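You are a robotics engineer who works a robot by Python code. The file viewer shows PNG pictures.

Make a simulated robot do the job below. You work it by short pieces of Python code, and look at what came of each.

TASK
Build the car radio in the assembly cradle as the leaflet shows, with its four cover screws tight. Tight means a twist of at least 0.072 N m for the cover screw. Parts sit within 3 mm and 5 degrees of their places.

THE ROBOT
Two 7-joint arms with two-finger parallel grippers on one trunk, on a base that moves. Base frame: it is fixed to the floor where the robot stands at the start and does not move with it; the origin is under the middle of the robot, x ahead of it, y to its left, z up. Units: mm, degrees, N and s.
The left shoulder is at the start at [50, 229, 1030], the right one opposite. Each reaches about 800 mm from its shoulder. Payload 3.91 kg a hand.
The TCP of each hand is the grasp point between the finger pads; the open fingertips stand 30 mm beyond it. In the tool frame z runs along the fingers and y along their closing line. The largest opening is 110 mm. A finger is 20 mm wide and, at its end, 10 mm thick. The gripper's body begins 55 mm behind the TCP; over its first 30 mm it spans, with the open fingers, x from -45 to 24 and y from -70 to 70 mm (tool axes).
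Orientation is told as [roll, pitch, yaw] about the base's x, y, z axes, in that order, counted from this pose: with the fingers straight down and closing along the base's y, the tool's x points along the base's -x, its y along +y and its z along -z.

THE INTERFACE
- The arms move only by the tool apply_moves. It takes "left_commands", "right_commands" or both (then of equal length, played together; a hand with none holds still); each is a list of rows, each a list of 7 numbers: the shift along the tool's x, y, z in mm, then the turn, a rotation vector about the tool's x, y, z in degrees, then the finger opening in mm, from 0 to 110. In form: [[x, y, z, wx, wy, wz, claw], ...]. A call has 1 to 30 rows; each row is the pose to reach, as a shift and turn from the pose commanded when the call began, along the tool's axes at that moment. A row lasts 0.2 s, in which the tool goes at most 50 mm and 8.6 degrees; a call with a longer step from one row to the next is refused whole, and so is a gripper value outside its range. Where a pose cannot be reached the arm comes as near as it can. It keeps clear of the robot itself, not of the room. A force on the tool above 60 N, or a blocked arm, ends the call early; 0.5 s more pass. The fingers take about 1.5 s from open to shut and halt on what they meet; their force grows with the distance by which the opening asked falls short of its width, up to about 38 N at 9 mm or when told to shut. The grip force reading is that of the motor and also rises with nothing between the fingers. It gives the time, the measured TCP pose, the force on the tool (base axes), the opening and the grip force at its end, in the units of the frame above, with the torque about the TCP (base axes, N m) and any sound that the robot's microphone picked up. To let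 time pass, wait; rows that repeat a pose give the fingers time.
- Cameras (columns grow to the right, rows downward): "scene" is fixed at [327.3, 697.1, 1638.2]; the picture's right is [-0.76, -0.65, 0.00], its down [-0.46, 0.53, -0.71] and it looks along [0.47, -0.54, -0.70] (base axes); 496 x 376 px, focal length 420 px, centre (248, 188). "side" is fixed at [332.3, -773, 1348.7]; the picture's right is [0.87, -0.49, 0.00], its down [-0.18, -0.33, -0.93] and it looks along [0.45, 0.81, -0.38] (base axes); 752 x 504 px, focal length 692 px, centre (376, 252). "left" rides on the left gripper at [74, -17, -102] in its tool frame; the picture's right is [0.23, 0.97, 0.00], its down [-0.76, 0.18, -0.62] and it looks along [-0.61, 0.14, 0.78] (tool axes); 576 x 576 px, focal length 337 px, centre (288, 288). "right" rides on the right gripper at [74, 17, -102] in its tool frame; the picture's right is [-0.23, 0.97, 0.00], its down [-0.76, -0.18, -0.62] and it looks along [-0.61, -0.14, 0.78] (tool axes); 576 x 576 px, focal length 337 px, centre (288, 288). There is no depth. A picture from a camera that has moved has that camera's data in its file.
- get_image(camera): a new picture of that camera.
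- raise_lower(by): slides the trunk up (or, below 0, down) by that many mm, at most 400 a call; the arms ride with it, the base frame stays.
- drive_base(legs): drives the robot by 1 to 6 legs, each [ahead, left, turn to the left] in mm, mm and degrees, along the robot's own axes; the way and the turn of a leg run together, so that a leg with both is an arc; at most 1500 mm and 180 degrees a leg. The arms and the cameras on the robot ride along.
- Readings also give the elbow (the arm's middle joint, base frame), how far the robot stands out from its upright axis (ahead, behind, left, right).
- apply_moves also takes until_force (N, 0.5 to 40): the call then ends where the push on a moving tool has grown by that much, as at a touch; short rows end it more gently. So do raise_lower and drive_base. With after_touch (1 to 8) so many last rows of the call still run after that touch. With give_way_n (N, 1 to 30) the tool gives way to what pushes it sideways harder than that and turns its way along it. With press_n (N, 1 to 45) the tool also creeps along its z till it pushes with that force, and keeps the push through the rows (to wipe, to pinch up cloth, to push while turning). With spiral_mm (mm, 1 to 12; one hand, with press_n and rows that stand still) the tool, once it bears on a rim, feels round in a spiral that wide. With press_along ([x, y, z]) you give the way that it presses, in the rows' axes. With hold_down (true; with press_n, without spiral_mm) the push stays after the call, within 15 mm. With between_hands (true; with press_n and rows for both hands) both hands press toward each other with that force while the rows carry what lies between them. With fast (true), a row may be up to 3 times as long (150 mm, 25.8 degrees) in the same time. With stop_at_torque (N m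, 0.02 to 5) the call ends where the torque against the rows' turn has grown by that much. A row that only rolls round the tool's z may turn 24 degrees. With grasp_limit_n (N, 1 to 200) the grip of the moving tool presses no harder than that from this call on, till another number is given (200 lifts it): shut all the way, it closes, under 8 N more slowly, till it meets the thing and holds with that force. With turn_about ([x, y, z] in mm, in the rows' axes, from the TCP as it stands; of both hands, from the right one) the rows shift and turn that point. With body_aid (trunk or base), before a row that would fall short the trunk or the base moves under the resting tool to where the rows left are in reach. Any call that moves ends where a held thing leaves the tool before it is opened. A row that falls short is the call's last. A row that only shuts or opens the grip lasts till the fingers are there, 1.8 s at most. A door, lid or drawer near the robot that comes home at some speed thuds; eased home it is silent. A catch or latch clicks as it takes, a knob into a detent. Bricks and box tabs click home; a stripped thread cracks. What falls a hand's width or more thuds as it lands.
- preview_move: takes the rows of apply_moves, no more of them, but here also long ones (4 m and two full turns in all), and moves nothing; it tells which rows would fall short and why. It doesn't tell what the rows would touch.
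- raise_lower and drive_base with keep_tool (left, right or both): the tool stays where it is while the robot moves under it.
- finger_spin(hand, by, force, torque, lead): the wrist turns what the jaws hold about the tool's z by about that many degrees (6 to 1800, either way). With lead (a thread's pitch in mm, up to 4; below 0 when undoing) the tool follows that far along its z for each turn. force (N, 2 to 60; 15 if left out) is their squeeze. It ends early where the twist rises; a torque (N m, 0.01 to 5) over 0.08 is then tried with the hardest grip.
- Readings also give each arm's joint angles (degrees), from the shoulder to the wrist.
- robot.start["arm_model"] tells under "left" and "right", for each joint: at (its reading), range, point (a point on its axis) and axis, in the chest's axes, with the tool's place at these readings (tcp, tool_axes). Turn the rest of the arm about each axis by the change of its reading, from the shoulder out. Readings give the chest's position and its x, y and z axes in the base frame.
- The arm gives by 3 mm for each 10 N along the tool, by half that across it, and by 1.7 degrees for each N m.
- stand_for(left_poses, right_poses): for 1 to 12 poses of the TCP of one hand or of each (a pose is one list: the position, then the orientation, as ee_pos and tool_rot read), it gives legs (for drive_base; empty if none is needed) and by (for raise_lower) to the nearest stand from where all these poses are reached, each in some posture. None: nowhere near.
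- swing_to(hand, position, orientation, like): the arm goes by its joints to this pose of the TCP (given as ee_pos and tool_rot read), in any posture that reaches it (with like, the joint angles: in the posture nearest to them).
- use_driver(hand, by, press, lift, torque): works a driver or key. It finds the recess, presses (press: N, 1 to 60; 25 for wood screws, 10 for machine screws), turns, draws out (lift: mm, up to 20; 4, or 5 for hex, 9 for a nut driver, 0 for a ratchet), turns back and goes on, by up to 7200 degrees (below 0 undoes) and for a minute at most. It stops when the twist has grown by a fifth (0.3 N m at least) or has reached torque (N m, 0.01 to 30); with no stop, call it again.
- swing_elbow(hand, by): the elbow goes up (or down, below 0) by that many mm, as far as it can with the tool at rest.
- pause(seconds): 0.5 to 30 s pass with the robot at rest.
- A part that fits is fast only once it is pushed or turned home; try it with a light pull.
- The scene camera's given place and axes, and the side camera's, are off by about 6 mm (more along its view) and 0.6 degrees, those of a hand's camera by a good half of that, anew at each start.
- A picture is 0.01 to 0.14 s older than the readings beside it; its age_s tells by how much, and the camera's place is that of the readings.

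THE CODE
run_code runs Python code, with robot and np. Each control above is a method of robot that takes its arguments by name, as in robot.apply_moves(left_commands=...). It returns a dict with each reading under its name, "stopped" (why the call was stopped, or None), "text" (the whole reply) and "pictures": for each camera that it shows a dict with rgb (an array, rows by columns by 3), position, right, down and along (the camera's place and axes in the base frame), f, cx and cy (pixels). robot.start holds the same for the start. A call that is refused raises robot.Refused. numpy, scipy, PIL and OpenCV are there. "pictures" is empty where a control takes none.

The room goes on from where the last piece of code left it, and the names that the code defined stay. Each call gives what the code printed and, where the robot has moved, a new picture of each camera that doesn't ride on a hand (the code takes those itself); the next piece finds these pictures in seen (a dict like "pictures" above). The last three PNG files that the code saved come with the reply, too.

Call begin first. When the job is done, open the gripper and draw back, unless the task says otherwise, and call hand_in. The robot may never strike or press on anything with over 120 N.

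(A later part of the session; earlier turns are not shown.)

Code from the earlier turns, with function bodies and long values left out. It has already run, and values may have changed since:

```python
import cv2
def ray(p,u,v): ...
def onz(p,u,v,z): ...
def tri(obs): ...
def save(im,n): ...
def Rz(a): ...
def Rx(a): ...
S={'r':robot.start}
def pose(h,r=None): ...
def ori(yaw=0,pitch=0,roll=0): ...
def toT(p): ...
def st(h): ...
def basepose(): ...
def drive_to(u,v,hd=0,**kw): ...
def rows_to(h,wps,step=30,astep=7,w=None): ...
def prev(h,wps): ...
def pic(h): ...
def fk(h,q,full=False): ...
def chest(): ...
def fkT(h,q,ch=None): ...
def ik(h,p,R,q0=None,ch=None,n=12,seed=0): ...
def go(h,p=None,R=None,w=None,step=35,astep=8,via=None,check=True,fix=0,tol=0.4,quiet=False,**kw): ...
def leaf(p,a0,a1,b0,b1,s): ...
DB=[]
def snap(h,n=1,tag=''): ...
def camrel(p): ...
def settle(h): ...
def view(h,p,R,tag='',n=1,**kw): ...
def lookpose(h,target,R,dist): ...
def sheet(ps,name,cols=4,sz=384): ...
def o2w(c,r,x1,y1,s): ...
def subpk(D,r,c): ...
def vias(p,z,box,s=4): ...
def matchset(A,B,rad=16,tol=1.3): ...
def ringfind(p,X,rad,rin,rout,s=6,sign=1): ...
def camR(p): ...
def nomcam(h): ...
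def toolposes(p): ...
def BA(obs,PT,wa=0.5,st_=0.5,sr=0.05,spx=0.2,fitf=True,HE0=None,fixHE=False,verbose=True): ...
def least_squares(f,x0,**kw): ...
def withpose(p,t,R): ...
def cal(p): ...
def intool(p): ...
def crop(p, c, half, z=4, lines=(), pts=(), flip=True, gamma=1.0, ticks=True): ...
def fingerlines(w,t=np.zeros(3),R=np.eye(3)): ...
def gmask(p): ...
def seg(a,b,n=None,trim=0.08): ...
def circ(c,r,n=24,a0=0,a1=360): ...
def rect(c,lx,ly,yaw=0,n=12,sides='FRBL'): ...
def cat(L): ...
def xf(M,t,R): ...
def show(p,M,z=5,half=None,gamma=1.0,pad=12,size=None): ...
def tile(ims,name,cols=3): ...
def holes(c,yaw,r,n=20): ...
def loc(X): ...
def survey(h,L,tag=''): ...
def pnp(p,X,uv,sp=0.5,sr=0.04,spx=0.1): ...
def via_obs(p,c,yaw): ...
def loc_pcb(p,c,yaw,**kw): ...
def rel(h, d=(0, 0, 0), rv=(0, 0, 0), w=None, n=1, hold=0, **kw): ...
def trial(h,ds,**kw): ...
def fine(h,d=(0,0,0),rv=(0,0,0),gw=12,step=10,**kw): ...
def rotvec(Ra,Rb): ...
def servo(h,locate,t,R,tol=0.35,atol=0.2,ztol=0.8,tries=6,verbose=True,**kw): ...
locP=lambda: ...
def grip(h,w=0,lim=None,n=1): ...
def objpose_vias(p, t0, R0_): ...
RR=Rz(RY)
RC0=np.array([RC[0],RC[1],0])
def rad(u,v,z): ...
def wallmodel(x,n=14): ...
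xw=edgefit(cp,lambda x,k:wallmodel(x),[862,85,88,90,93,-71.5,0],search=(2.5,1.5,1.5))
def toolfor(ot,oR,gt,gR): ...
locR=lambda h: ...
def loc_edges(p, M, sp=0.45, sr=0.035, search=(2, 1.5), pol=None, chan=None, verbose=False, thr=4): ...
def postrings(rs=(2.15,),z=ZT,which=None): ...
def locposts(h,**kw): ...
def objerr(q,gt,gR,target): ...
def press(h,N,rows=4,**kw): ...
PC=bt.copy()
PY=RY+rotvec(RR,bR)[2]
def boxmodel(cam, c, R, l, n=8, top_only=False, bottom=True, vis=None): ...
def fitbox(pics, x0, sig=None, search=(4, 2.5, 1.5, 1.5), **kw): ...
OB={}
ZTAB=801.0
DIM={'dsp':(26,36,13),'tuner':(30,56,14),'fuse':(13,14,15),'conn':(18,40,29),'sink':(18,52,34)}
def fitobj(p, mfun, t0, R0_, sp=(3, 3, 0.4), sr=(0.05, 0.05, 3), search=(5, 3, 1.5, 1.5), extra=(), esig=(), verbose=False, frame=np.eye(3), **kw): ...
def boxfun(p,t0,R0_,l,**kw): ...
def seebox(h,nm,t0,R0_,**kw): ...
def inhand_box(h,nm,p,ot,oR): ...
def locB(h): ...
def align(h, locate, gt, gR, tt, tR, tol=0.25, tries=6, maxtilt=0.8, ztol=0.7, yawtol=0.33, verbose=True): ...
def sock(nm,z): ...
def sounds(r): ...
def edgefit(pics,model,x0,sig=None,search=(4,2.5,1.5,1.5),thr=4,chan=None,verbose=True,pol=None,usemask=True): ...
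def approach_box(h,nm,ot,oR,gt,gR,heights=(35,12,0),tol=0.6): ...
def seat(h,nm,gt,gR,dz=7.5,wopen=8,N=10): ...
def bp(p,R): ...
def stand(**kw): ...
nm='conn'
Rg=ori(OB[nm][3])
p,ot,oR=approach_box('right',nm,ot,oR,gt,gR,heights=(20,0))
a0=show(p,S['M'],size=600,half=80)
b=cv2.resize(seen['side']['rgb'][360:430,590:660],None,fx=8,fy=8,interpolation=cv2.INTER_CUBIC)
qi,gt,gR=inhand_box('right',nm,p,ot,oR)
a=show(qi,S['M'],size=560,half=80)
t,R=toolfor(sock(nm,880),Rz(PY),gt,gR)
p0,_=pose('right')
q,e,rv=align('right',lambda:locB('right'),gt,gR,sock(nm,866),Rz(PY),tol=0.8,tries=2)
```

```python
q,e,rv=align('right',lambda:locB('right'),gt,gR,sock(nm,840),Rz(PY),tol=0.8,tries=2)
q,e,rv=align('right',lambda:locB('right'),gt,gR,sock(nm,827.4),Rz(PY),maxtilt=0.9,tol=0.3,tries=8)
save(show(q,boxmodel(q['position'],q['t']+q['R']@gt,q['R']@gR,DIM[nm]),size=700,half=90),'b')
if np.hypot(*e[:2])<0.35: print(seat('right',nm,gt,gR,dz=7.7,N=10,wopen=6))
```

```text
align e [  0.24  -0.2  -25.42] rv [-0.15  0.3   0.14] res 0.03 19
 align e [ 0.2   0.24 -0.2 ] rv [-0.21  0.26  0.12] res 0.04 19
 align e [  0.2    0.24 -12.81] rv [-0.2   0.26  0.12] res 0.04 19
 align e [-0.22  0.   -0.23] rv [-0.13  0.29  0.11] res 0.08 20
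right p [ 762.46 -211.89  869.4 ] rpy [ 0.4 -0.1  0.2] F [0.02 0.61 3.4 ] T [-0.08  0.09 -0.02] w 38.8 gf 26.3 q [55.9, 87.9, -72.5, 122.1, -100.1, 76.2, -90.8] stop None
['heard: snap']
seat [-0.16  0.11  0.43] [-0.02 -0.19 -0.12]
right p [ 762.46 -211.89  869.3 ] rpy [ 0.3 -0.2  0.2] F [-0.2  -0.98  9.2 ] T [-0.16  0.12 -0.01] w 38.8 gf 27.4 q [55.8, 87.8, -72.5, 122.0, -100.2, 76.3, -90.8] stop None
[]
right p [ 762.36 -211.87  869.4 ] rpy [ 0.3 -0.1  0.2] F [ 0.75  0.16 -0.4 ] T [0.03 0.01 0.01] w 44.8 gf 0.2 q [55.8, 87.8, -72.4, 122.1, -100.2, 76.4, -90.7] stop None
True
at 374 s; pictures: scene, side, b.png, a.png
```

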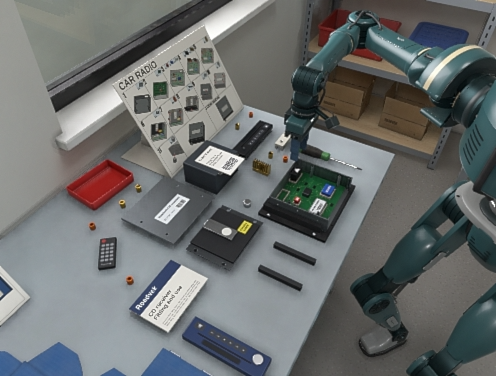

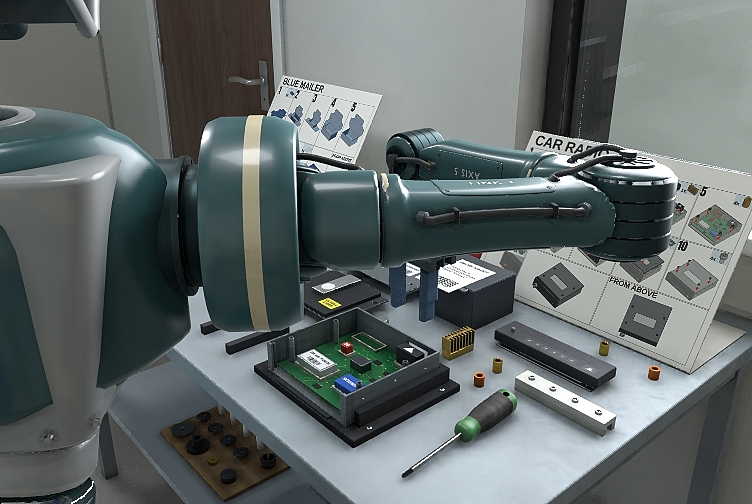

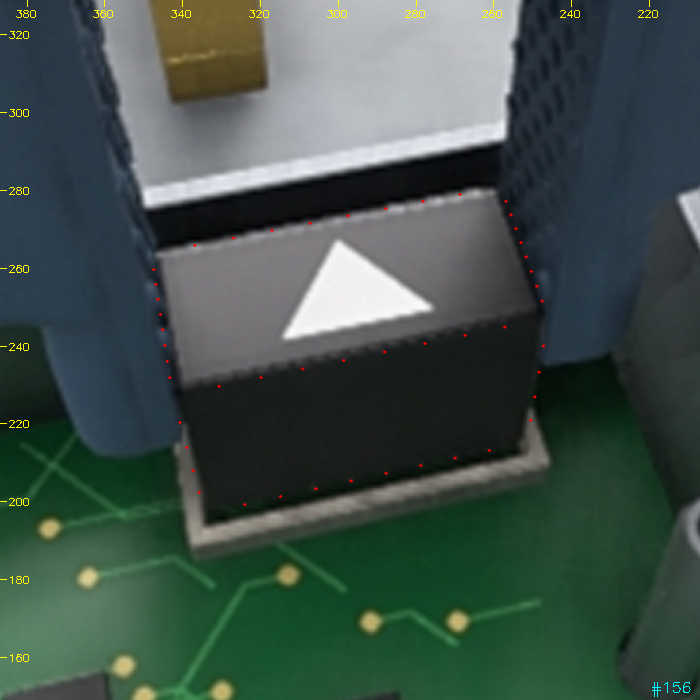

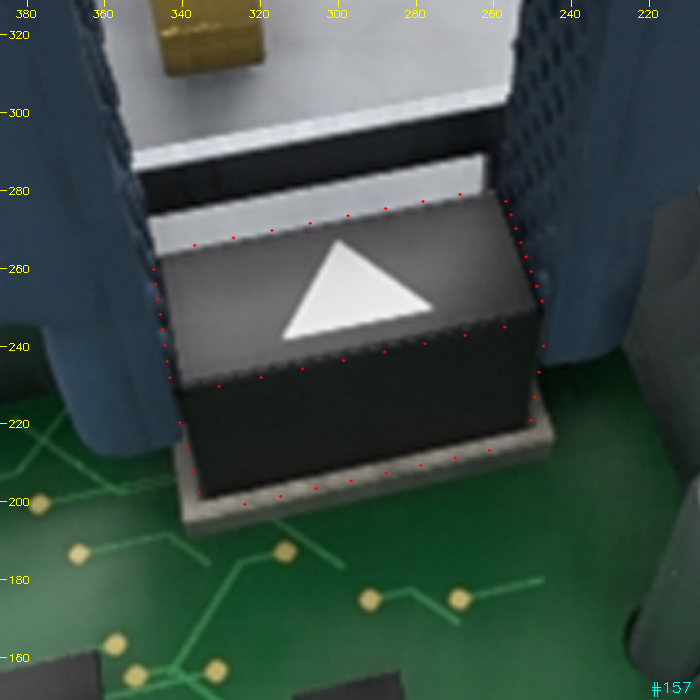

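```python
nm='sink'
ps=[cal(i) for i in (52,53,40,7,8,5,152)]
x,Ms=fitbox(ps,np.array([868.3,-205.3,801,-92,17.8,51.8,34]),sig=[3,3,.5,3,.5,.5,1],search=(2,1.5,1.5));OB[nm]=x
ims=[show(p,M,size=400) for p,M in list(zip(ps,Ms))[:4]]
ot=np.r_[OB[nm][:2],ZTAB];oR=Rz(OB[nm][3])
Rg=ori(OB[nm][3]);gR=Rg.T@oR;gt=np.array([0,0,51.])
t,R=toolfor(ot,oR,gt,gR)
go('right',t+[0,0,55],R,w=66,via=[(t+[0,0,100],R)]);settle('right')
p,ot,oR=seebox('right',nm,ot,oR,search=(2.5,1.5,1.5),sp=(1.5,1.5,.4),sr=(.05,.05,2));a=show(p,S['M'],size=700,half=70);ot[2]=ZTAB
p,ot,oR=approach_box('right',nm,ot,oR,gt,gR,heights=(20,0));a0=show(p,S['M'],size=700,half=90)
tile([a,a0],'a');tile(ims,'b',4)
```

```text
fit [ 868.35 -205.24  800.95  -92.36   17.61   52.05   34.  ] n [57, 43, 43, 57, 44, 41, 41] med px 0.31 inl 0.68
right p [ 866.49 -203.89  906.8 ] rpy [  0.1  -0.1 -92.2] F [ 0.86 -0.79 -0.2 ] T [-0.01 -0.01 -0.01] w 65.9 gf 0.0 q [57.2, 82.6, -62.4, 100.4, -94.9, 85.8, -16.6] stop None
sink [ 868.35 -204.4   800.97] yaw -92.10 [-0.27 -0.06] n 40 med 0.08
sink [ 868.36 -204.39  801.  ] yaw -92.05 [-0.29 -0.05] n 40 med 0.09
sink [ 867.87 -205.88  801.37] yaw -92.07 [-0.1   0.03] n 37 med 0.16
sink [ 868.23 -204.71  800.89] yaw -92.28 [-0.42 -0.06] n 40 med 0.08
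sink [ 868.17 -204.88  801.07] yaw -92.25 [-0.34  0.02] n 39 med 0.07
left over [-0.36  0.18 -0.14] [-0.03  0.13 -0.03]
at 382 s; pictures: scene, side, a.png, b.png
```

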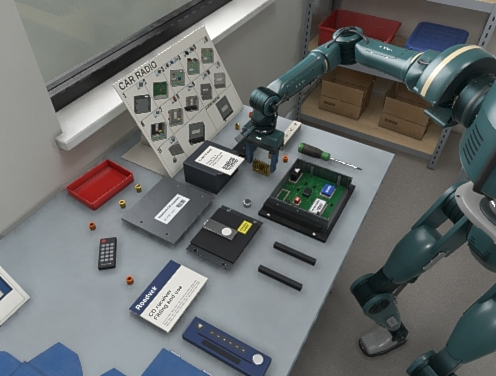

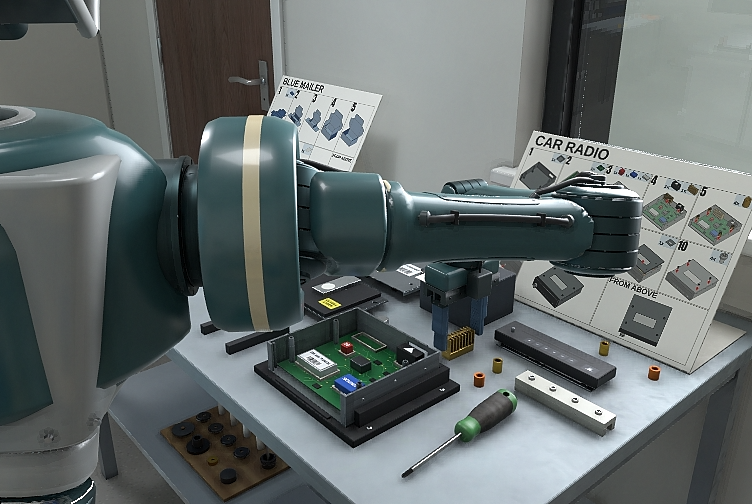

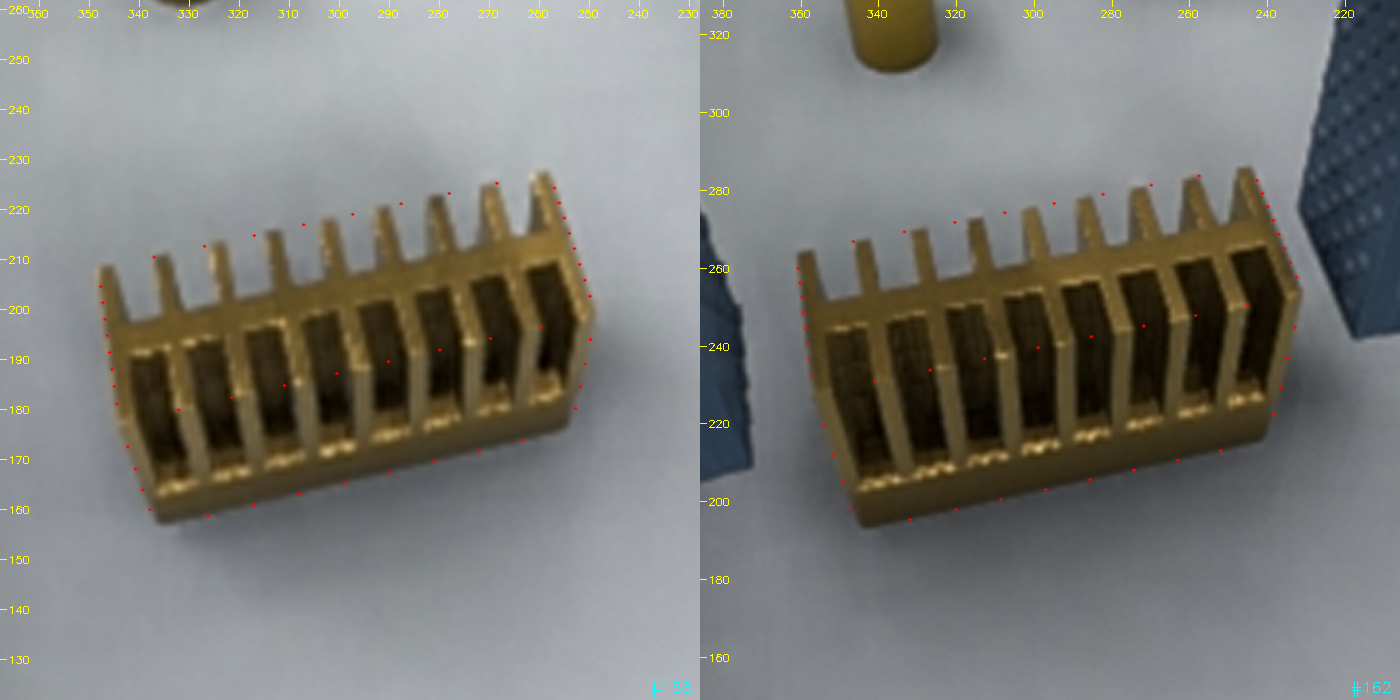

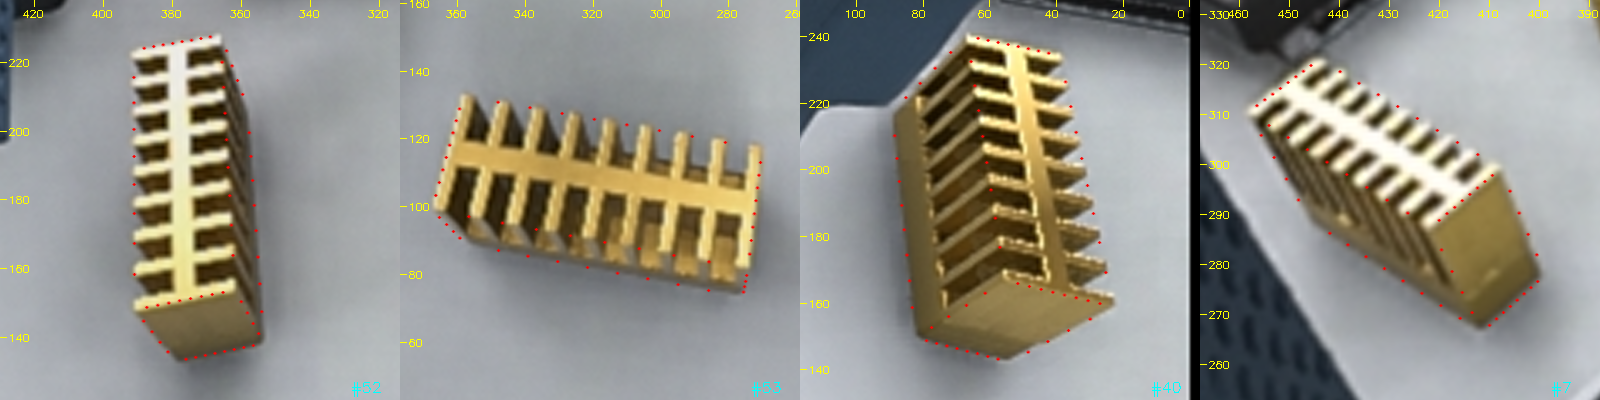

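```python
grip('right',0,30,n=2);fine('right',(0,0,40))
qi,gt,gR=inhand_box('right',nm,p,ot,oR);a=show(qi,S['M'],size=700,half=90)
t,R=toolfor(sock(nm,880),Rz(PY),gt,gR)
p0,_=pose('right');go('right',t,R,via=[([p0[0],p0[1],950],None),([t[0],t[1],950],R)]);settle('right')
q,e,rv=align('right',lambda:locB('right'),gt,gR,sock(nm,866),Rz(PY),tol=0.8,tries=2)
q,e,rv=align('right',lambda:locB('right'),gt,gR,sock(nm,840),Rz(PY),tol=0.8,tries=2)
q,e,rv=align('right',lambda:locB('right'),gt,gR,sock(nm,827.4),Rz(PY),maxtilt=0.9,tol=0.3,tries=8)
tile([a,show(q,boxmodel(q['position'],q['t']+q['R']@gt,q['R']@gR,DIM[nm]),size=700,half=90)],'b')
if np.hypot(*e[:2])<0.35: print(seat('right',nm,gt,gR,dz=7.7,N=10,wopen=6))
```

```text
right p [ 869.28 -205.78  852.  ] rpy [  0.1   0.  -92.2] F [-0.18 -0.37  0.  ] T [ 0.03  0.01 -0.04] w 51.0 gf 29.6 q [51.9, 80.5, -65.3, 97.4, -97.7, 77.8, -17.1] stop None
in hand [ 0.13  0.01 51.16] was [ 0.14  0.   51.14] drot [-0.04  0.01  0.04] [-0.53  0.01] n 23 med 0.19
right p [ 761.35 -120.26  932.8 ] rpy [0.2 0.  0.4] F [-0.49  0.61 -0.9 ] T [ 0.01 -0.01 -0.02] w 51.0 gf 29.3 q [61.0, 69.7, -60.2, 113.6, -97.9, 95.7, -85.3] stop None
 align e [  0.33  -0.29 -16.01] rv [-0.16  0.03 -0.09] res 0.04 27
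 align e [0.89 0.11 0.46] rv [-0.17 -0.01 -0.08] res 0.04 27
 align e [-0.12 -0.24 -0.37] rv [-0.12  0.04 -0.05] res 0.04 27
 align e [ -0.12  -0.23 -26.38] rv [-0.12  0.04 -0.05] res 0.04 27
 align e [-0.03 -0.44  0.75] rv [-0.15  0.02 -0.06] res 0.04 26
 align e [ 0.14 -0.37 -0.03] rv [-0.14  0.03 -0.07] res 0.04 25
 align e [  0.15  -0.37 -12.63] rv [-0.14  0.03 -0.07] res 0.04 25
 align e [-0.75  0.33 -0.37] rv [-0.15 -0.01 -0.05] res 0.05 26
 align e [ 0.64 -0.03 -0.23] rv [-0.15  0.04 -0.06] res 0.06 27
 align e [ 0.69 -0.29  0.06] rv [-0.41  0.41 -0.11] res 0.04 26
 align e [-0.85  0.42 -0.23] rv [ 0.38  0.16 -0.05] res 0.04 25
 align e [ 0.03 -0.36 -0.31] rv [-0.13 -0.03 -0.07] res 0.04 25
 align e [-0.1  -0.51 -0.4 ] rv [-0.13 -0.02 -0.06] res 0.04 25
 align e [ 0.13  0.93 -0.07] rv [ 0.32  0.22 -0.07] res 0.04 26
 align e [-0.27 -0.43 -0.79] rv [ 0.38  0.18 -0.04] res 0.04 26
at 398 s; pictures: scene, side, b.png
```

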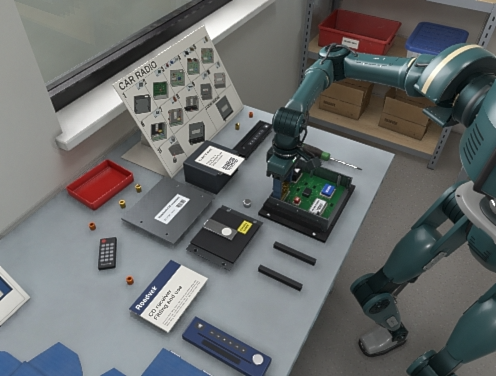

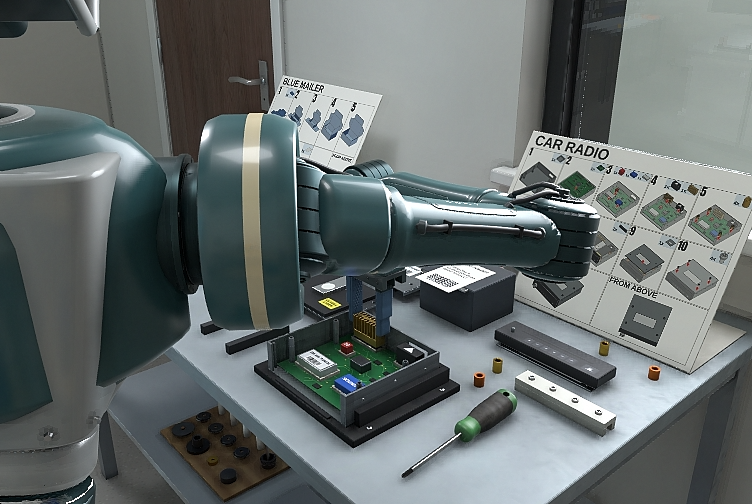

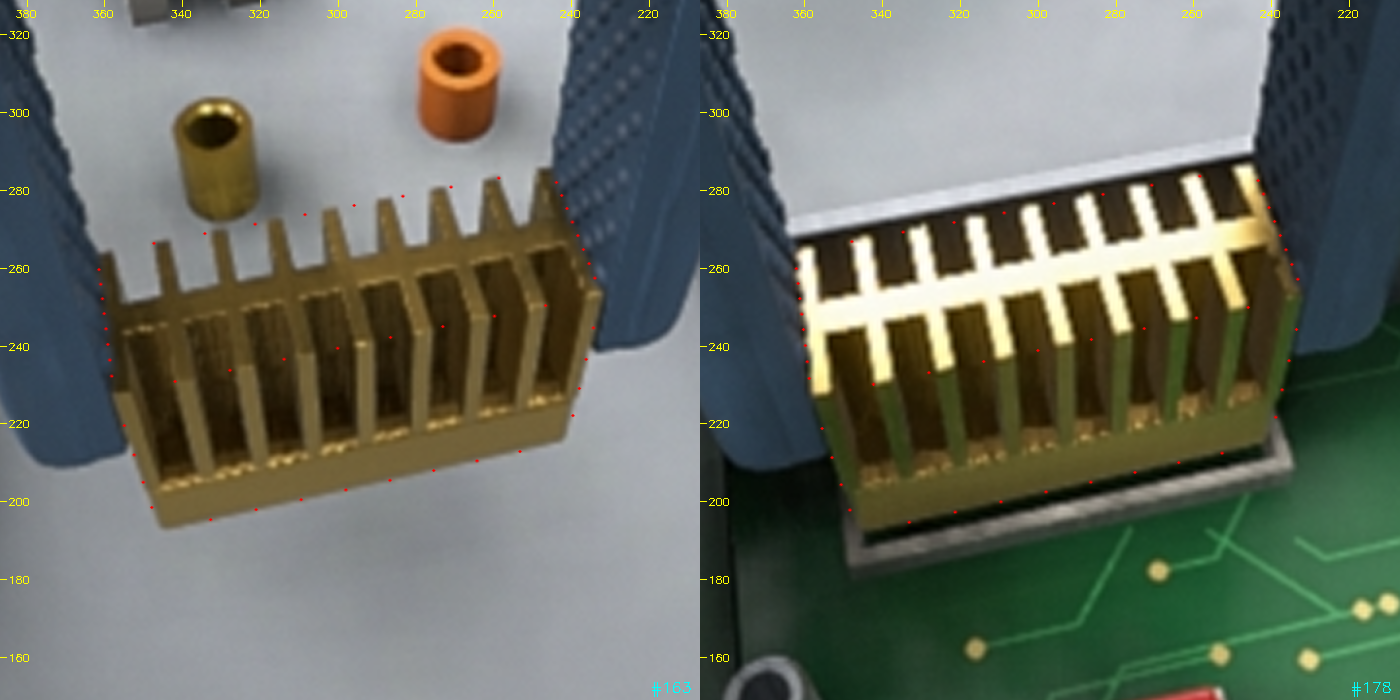

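```python
def align(h,locate,gt,gR,tt,tR,tol=0.28,tries=12,maxtilt=0.9,ztol=0.8,yawtol=0.35,verbose=True,axis=2,gw=12):
    tt=np.array(tt,float);lat=[i for i in range(3) if i!=axis];hist=[]
    for k in range(tries+1):
        q=locate();e=tt-(q['t']+q['R']@gt);rv=rotvec(q['R']@gR,tR);hist.append(np.round(e,2).tolist())
        done=np.abs(e[lat]).max()<tol and abs(e[axis])<ztol and np.abs(rv[lat]).max()<maxtilt+.1 and abs(rv[axis])<yawtol
        if done or k==tries:
            if verbose: print(' align',k,'e',e,'rv',rv,'res %.2f'%q.get('res',0),q.get('n'),'OK' if done else 'NOT ALIGNED')
            q['ok']=done;return q,e,rv
        lev=q['R']@gt;small=np.abs(e[lat]).max()<0.95 and abs(e[axis])<ztol and abs(rv[axis])<yawtol
        if small and k>=2 and k%2==0 and maxtilt>0.4 and np.abs(e[lat]).max()<0.6:
            el=e.copy();el[axis]=0;w=np.degrees(np.cross(lev,el))/(lev@lev);w[axis]=0
            if np.linalg.norm(w)>0.5: w*=0.5/np.linalg.norm(w)
            if np.abs((rv-w)[lat]).max()<maxtilt:
                fine(h,(0,0,0),w,gw=gw);continue
        lim=np.full(3,maxtilt*0.9 if small else 0.3);lim[axis]=0.28
        w=np.where(np.abs(rv)>lim,rv*np.where(np.abs(rv)<0.6,0.7,1),0)
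        d=e-np.cross(np.radians(w),lev)
        if abs(d[axis])<ztol*0.8: d[axis]=0
        if np.abs(d[lat]).max()<0.95: d[lat]*=0.55
        r=fine(h,d,w,until_force=4,step=5,gw=gw) if abs(d[axis])>1 else fine(h,d,w,gw=gw)
        if r['stopped']: q['ok']=False;return q,e,rv
q,e,rv=align('right',lambda:locB('right'),gt,gR,sock(nm,827.4),Rz(PY),tol=0.3)
if q['ok']: print(seat('right',nm,gt,gR,dz=7.7,N=10,wopen=6))
```

```text
align 6 e [ 0.09  0.26 -0.29] rv [ 0.15 -0.51 -0.06] res 0.04 25 OK
right p [ 762.76 -122.38  873.1 ] rpy [0.  0.4 0.3] F [-2.12  1.65  1.8 ] T [ 0.04 -0.08 -0.02] w 51.0 gf 29.5 q [54.5, 68.7, -63.4, 111.3, -103.5, 87.9, -86.2] stop None
['heard: snap']
seat [-0.38 -0.02  0.84] [-0.08  0.35  0.06]
right p [ 763.19 -122.26  871.6 ] rpy [-0.1  0.8  0.3] F [ 0.18 -0.65  7.3 ] T [-0.03  0.18 -0.01] w 51.0 gf 28.9 q [54.4, 68.7, -63.4, 110.9, -103.2, 87.9, -86.5] stop None
['heard: pop']
right p [ 763.07 -122.34  871.7 ] rpy [-0.1  0.7  0.3] F [-0.21  0.96 -0.1 ] T [-0.02  0.02  0.03] w 56.8 gf 0.0 q [54.4, 68.7, -63.4, 111.1, -103.3, 87.9, -86.4] stop None
True
at 408 s; pictures: scene, side, a.png
```

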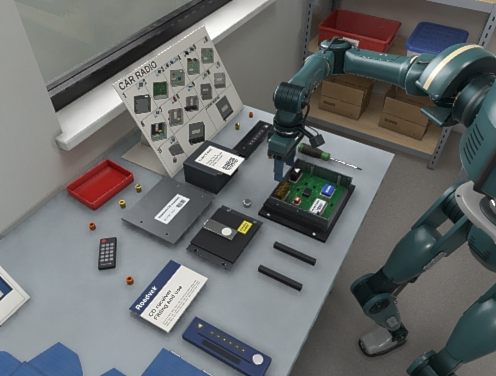

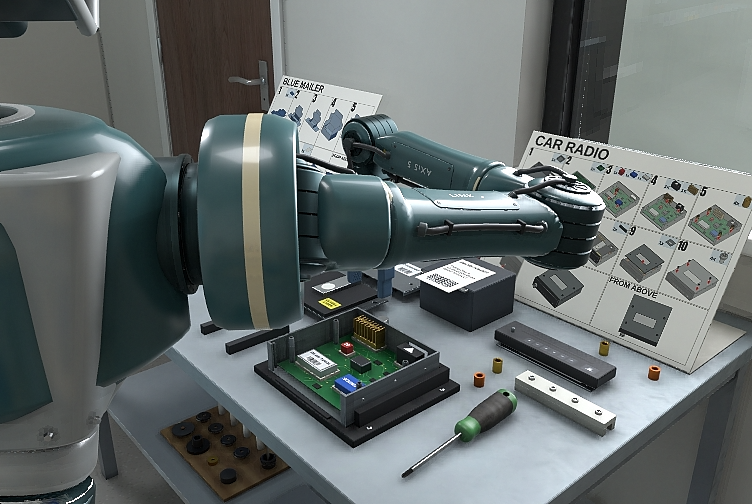

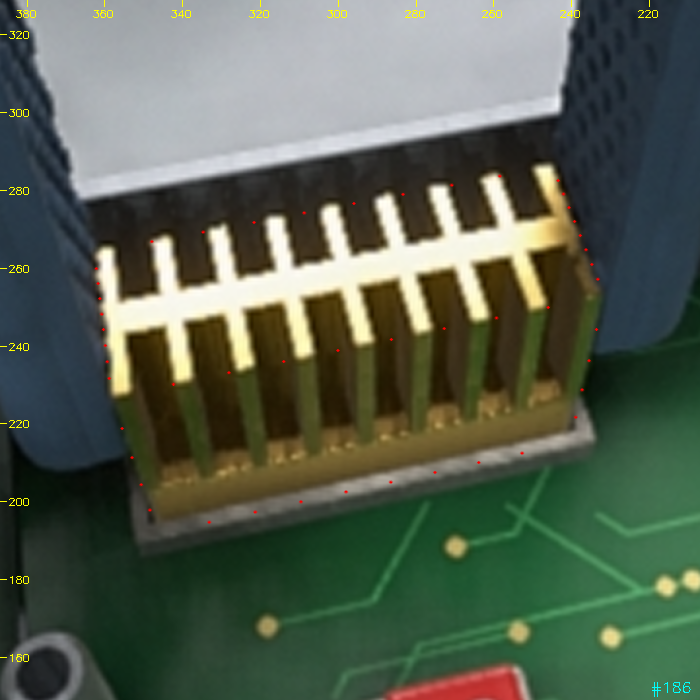

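```python
def loc_radio(p,**kw): return loc_edges(p,cat([postrings(),wallmodel(xw)]),**kw)
res=[]
for t,R in [([715,-163,950],ori(0)),([700,-163,950],ori(-90))]:
    p=cal(view('right',t,R,w=90));q=loc_radio(p);print(q['dx'],q['res'],q['n'])
    bt,bR=objpose_vias(q,PC,Rz(PY));print('board',RR.T@(bt-RC0),rotvec(RR,bR));res.append(q)
for nm_ in ['sink','conn','fuse','tuner','dsp']:
    t0=sock(nm_,821)
    t,R=fitobj(res,boxfun(res,t0,Rz(PY),DIM[nm_],top_only=True),t0,Rz(PY),sp=(1,1,2),sr=(2,2,2),search=(2.5,1.5,1.5),extra=(-0.5,0),esig=(.3,.01))
    print(nm_,t-t0,rotvec(Rz(PY),R),S['fit']['n'],S['fit']['med'])
save(crop(res[0],(288,190),(288,190),2.6),'a');save(crop(res[1],(288,190),(288,190),2.6),'b')
```

```text
[-1.03  0.38  0.49  0.01  0.01 -0.02] 0.12544079801375185 125
board fit n 30 res 0.0347966142492117
board [  0.23  -0.14 820.8 ] [-0.01 -0.09  0.03]
[-0.16  0.2  -0.16 -0.01 -0.    0.02] 0.13660815378730723 122
board fit n 31 res 0.02633809833761638
board [  0.27  -0.08 820.93] [ 0.04 -0.02 -0.02]
sink [ 0.3  -0.42  0.45] [-0.24 -0.47  0.13] 39 0.09703581180062013
conn [-0.23  0.23 -0.15] [0.9  0.95 0.51] 42 0.08312099997858832
fuse [-0.84 -0.42  1.42] [-0.15  1.74 -0.19] 64 0.16297463792687267
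tuner [0.3  0.32 0.87] [ 0.47  0.52 -0.04] 64 0.2571769324567993
dsp [0.84 0.49 1.51] [ 0.53 -1.45  0.63] 64 0.19793165453671768
at 412 s; pictures: scene, side, a.png, b.png
```

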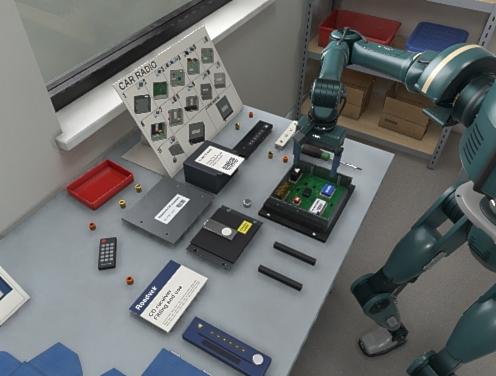

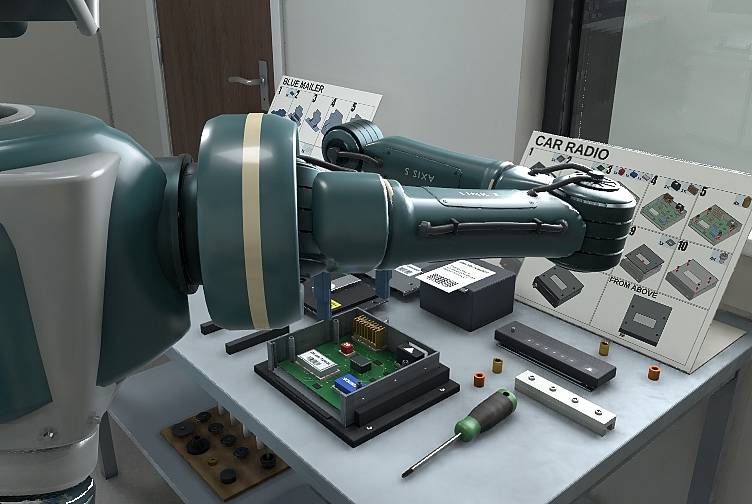

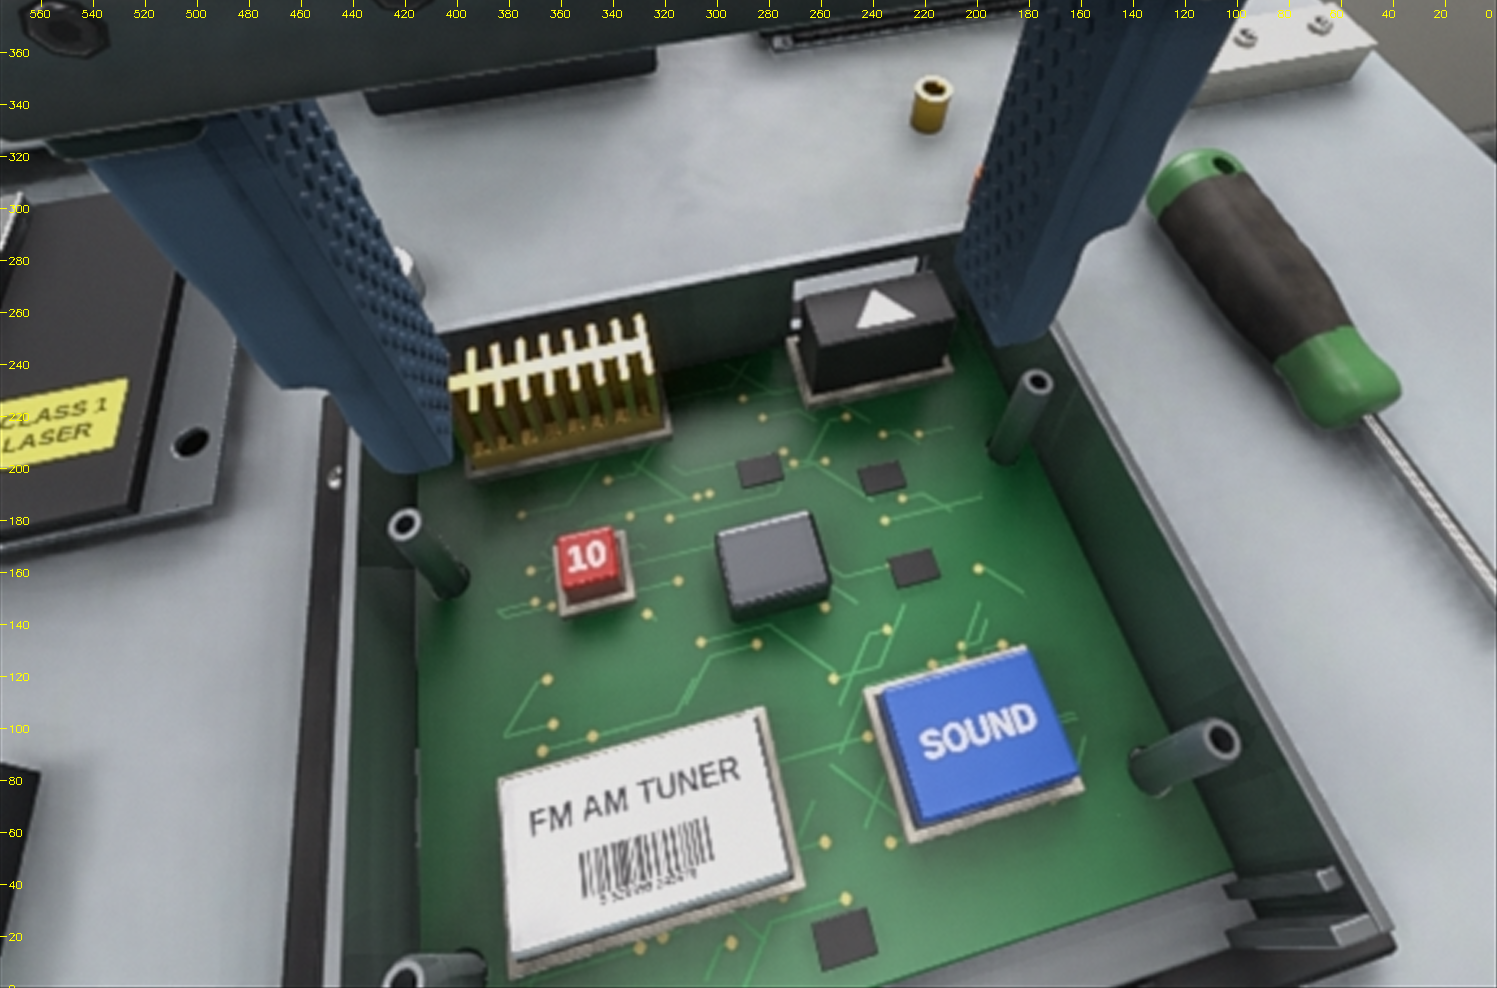

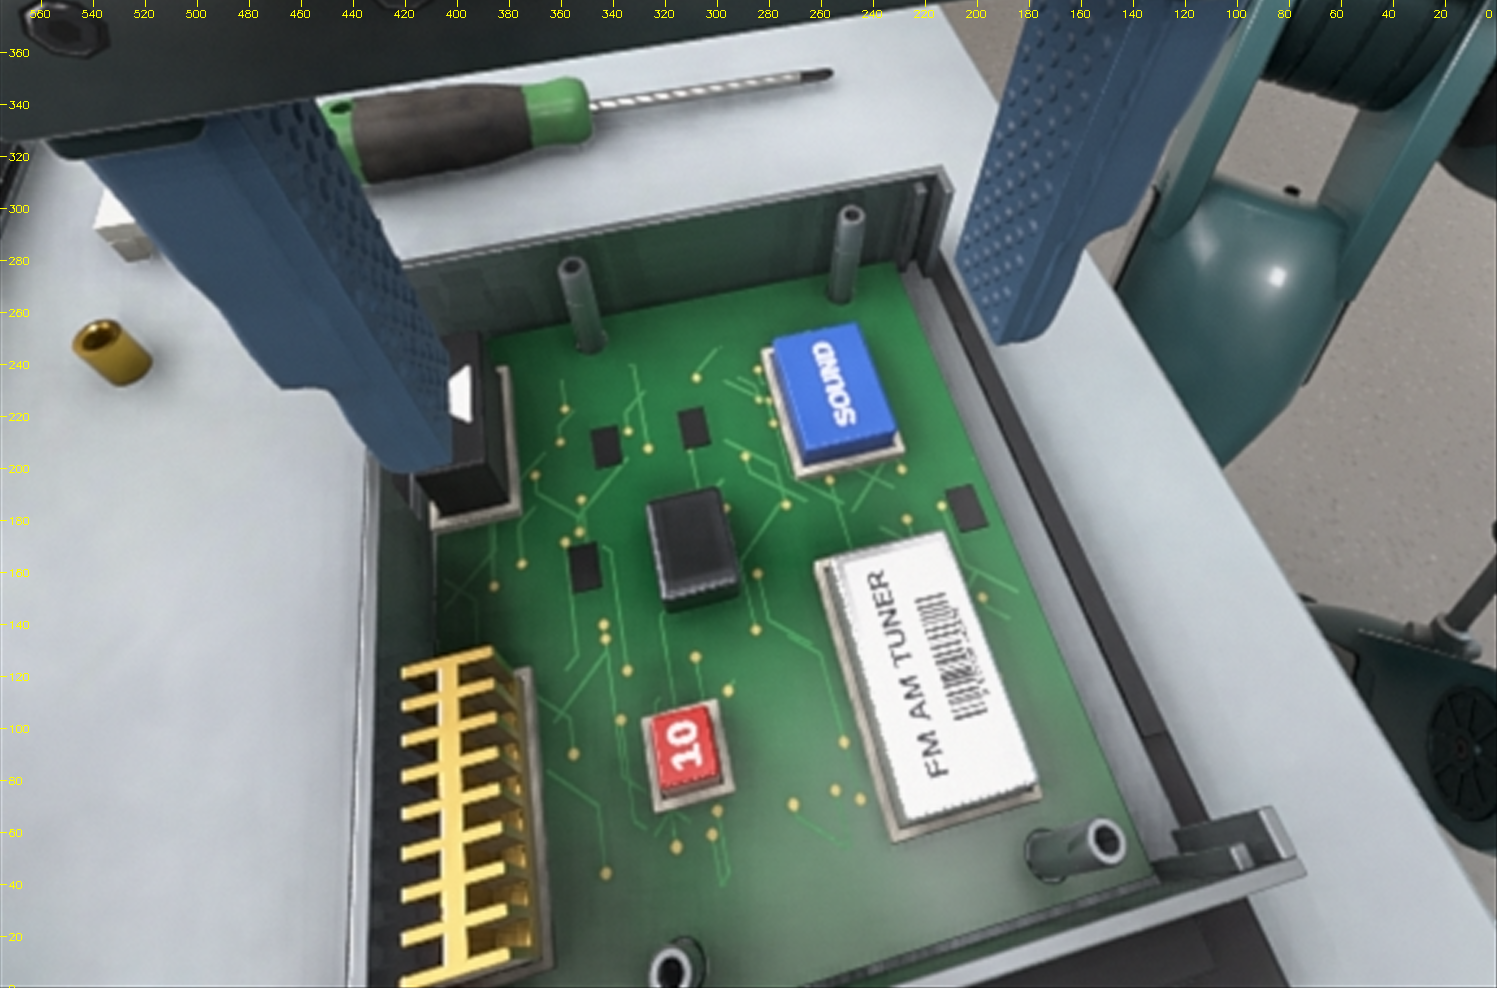

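```python
grip('right',0,10)
c=PC+Rz(PY)@[22,-4,0]
go('right',[c[0],c[1],821+13+30+12],ori(0),via=[([c[0],c[1],930],ori(0))]);settle('right')
q=locB('right');e=np.array([c[0],c[1],821+13+30+3])-q['t'];fine('right',e)
r=fine('right',(0,0,-6),step=0.75,until_force=3);sounds(r);st('right')
press('right',12)
q=locB('right');print(q['t']-c)
r=fine('right',(0,0,50));sounds(r)
```

```text
right p [ 697.44 -167.05  951.1 ] rpy [ -0.1   0.2 -90. ] F [-0.47 -0.31  0.1 ] T [-0.    0.04 -0.01] w 7.8 gf 0.1 q [56.2, 77.5, -54.5, 131.1, -93.7, 96.1, 15.4] stop None
right p [ 709.33 -166.28  873.8 ] rpy [-0.2 -0.2  0.2] F [-0.26 -0.25 -0.2 ] T [ 0.03 -0.03 -0.01] w 0.1 gf 0.0 q [50.3, 76.9, -63.6, 126.9, -104.4, 85.2, -77.3] stop None
STOP stopped in row 6 (right hand): the force on the tool changed by as much as was asked; the commanded pose now lies on the row's line, as far along as the tool got
['heard: snap', "stopped in row 6 (right hand): the force on the tool changed by as much as was asked; the commanded pose now lies on the row's line, as far along as the tool got"]
right p [ 707.34 -168.54  864.3 ] rpy [-0.1 -0.1  0.1] F [-0.53 -0.61  0.1 ] T [-0.01  0.02 -0.01] w 0.1 gf 0.1 q [48.9, 76.9, -64.5, 126.8, -105.9, 83.6, -77.1] stop stopped in row 6 (right hand): the force on the tool changed by as much as was asked; the commanded pose now lies on the row's line, as far along as the tool got
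right p [ 707.34 -168.54  864.3 ] rpy [-0.1 -0.1  0.1] F [-0.73 -2.1  13.  ] T [-0.07  0.1  -0.01] w 0.1 gf 0.1 q [48.8, 76.9, -64.4, 126.7, -105.9, 83.5, -77.2] stop None
[]
[-0.25 -0.63 43.31]
[]
at 426 s; pictures: scene, side
```

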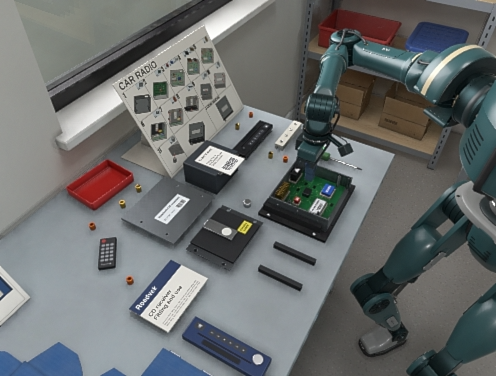

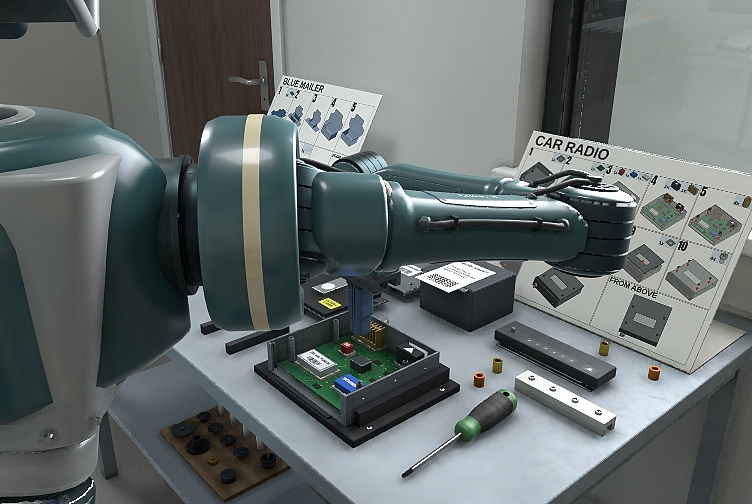

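```python
def tap(h,xy,ztop,N=3,locate=None,up=45,R=None,hard=None):
    go(h,[xy[0],xy[1],ztop+30+14],R,via=[([xy[0],xy[1],max(pose(h)[0][2],ztop+30+14)],R)],quiet=True);settle(h)
    q=(locate or locB)(h);fine(h,np.array([xy[0],xy[1],ztop+33])-q['t'])
    r=fine(h,(0,0,-6),step=0.6,until_force=N);sounds(r);st(h)
    if hard: press(h,hard)
    r=fine(h,(0,0,up));sounds(r)
c=sock('sink',0);tap('right',c,855,2.5,up=25)
c=PC+Rz(PY)@[22,-4,0];tap('right',c,834,5,up=70)
```

```text
STOP stopped in row 8 (right hand): the force on the tool changed by as much as was asked; the commanded pose now lies on the row's line, as far along as the tool got
["stopped in row 8 (right hand): the force on the tool changed by as much as was asked; the commanded pose now lies on the row's line, as far along as the tool got"]
right p [ 762.37 -122.3   885.3 ] rpy [-0.2 -0.1  0.1] F [-0.37 -0.33  0.4 ] T [-0.01 -0.02 -0.01] w 0.1 gf 0.1 q [54.2, 68.7, -60.6, 112.3, -103.2, 90.6, -85.6] stop stopped in row 8 (right hand): the force on the tool changed by as much as was asked; the commanded pose now lies on the row's line, as far along as the tool got
[]
STOP stopped in row 9 (right hand): the force on the tool changed by as much as was asked; the commanded pose now lies on the row's line, as far along as the tool got
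["stopped in row 9 (right hand): the force on the tool changed by as much as was asked; the commanded pose now lies on the row's line, as far along as the tool got"]
right p [ 708.83 -167.72  864.4 ] rpy [-0.1 -0.1  0.1] F [ 0.73  0.06 -0.6 ] T [-0.01  0.    0.04] w 0.1 gf 0.0 q [47.0, 76.5, -62.2, 126.6, -106.1, 84.2, -77.3] stop stopped in row 9 (right hand): the force on the tool changed by as much as was asked; the commanded pose now lies on the row's line, as far along as the tool got
[]
at 438 s; pictures: scene, side
```

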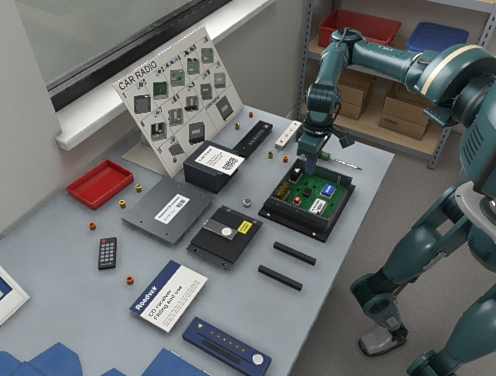

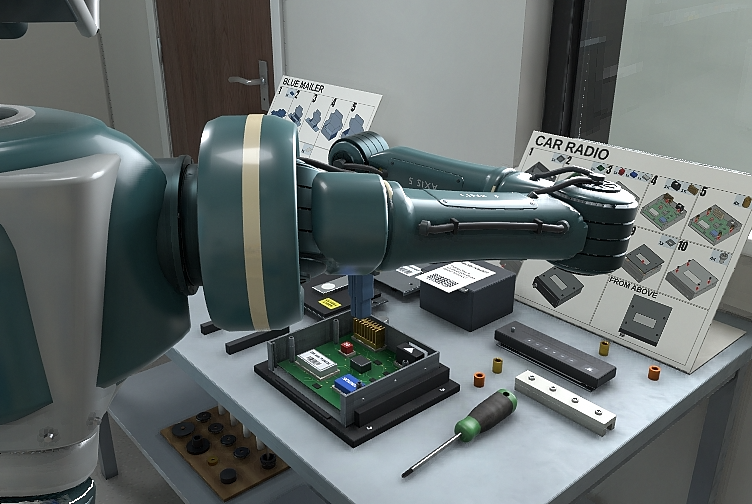

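```python
def cylmodel(vis,t,R,ro,ri,h,inner=True,n=16):
    # t: centre of the bottom; vis: camera offset in the part's frame
    az=np.degrees(np.arctan2(vis[1],vis[0]));d=np.hypot(vis[0],vis[1]);L=[circ([0,0,h],ro,n)]
    if inner: L.append(circ([0,0,h],ri,12))
    if d>3*ro:
        L.append(circ([0,0,0],ro,9,az-65,az+65));b=np.degrees(np.arccos(ro/d))
        for s_ in (1,-1):
            a=np.radians(az+s_*b);c=ro*np.array([np.cos(a),np.sin(a),0]);L.append(seg(c,c+[0,0,h],5,.15))
    return xf(cat(L),np.array(t,float),R)
def fitcyl(ps,x0,sig,inner=True,search=(5,3,1.5,1.5)):
    vis=[p['position']-[x0[0],x0[1],ZTAB] for p in ps]
    m=lambda x,k:cylmodel(vis[k],[x[0],x[1],ZTAB],np.eye(3),x[2],x[3],x[4],inner)
    x=edgefit(ps,m,x0,sig=sig,search=search);return x,[m(x,k) for k in range(len(ps))]
def px(i,c,r,sz=400,cell=(0,0)): return (cal(i),576-(c-cell[0])*576/sz,576-(r-cell[1])*576/sz)
G={}
G['b1']=np.array([873,-275.5]);G['o1']=np.array([829,-280.5])
G['b2']=tri([px(59,147,282),px(58,264,245),px(61,168,245)])[0][:2]
G['o2']=tri([px(59,225,270),px(58,328,235),px(61,208,218)])[0][:2]
G['b3']=onz(*px(49,272,293),821)[:2];G['b4']=onz(*px(49,350,316),821)[:2];G['o3']=onz(*px(49,190,263),816)[:2];G['o4']=onz(*px(46,153,264),816)[:2]
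G['knob']=onz(*px(40,212,267),815)[:2]
print(G)
IDS={'b1':(52,53,55,60,61),'o1':(52,53,9,4,5),'b2':(54,55,56,57,58,59,61),'o2':(55,56,57,58,59,61),'b3':(47,48,49),'b4':(47,48,49),'o3':(46,47,48,49),'o4':(46,47,43,50),'knob':(40,41,43,4,7,23)}
ims=[]
for k,ids in IDS.items():
    x0=[*G[k],*{'b':(6.5,4.4,20),'o':(7,4.2,15),'k':(10,5,14)}[k[0]]]
    ps=[cal(i) for i in ids];print(k,end=' ');x,Ms=fitcyl(ps,x0,[10,10,1,1,3],inner=k!='knob');OB[k]=x
    ims+=[show(p,M,size=260) for p,M in list(zip(ps,Ms))[:2]]
tile(ims,'a',6)
qq=intool(DB[133])
def onx(q,u,v,x): o,d=ray(q,u,v);return o+d*(x-o[0])/d[0]
print(onx(qq,340,253,10),onx(qq,351,253.5,10),onx(qq,330,219,10),onx(qq,252,266,10))
```

```text
{'b1': array([ 873. , -275.5]), 'o1': array([ 829. , -280.5]), 'b2': array([1038.41, -351.76]), 'o2': array([1033.32, -435.58]), 'b3': array([1117.  ,  108.15]), 'b4': array([1119.16,   40.32]), 'o3': array([1135.8 ,  202.49]), 'o4': array([948.71, 280.43]), 'knob': array([837.64, -66.41])}
b1 fit [ 873.53 -276.71    5.81    5.07   18.5 ] n [46, 37, 35, 34, 32] med px 0.74 inl 0.37
o1 fit [ 828.   -283.67    7.4     4.27   14.96] n [47, 47, 47, 47, 46] med px 0.21 inl 0.88
b2 fit [1036.19 -350.77    6.75    5.14   18.7 ] n [44, 46, 41, 46, 47, 44, 43] med px 0.40 inl 0.58
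o2 fit [1032.06 -434.7     7.31    4.18   15.26] n [41, 45, 47, 46, 45, 46] med px 0.29 inl 0.74
b3 fit [1123.28  106.73    6.76    4.32   17.41] n [44, 37, 42] med px 0.31 inl 0.63
b4 fit [1125.12   38.83    6.8     4.76   18.1 ] n [42, 40, 47] med px 0.29 inl 0.64
o3 fit [1139.11  203.23    7.26    4.23   14.74] n [47, 46, 47, 47] med px 0.34 inl 0.64
o4 fit [948.4  279.45   7.43   4.3   15.2 ] n [47, 33, 13, 38] med px 0.18 inl 0.84
knob fit [836.55 -66.73   9.87   5.    14.61] n [33, 33, 25, 34, 33, 35] med px 0.44 inl 0.55
[10.   16.99  0.48] [10.   20.63 -1.14] [10.   16.   26.68] [ 10.   -15.68   3.25]
at 438 s; pictures: a.png
```

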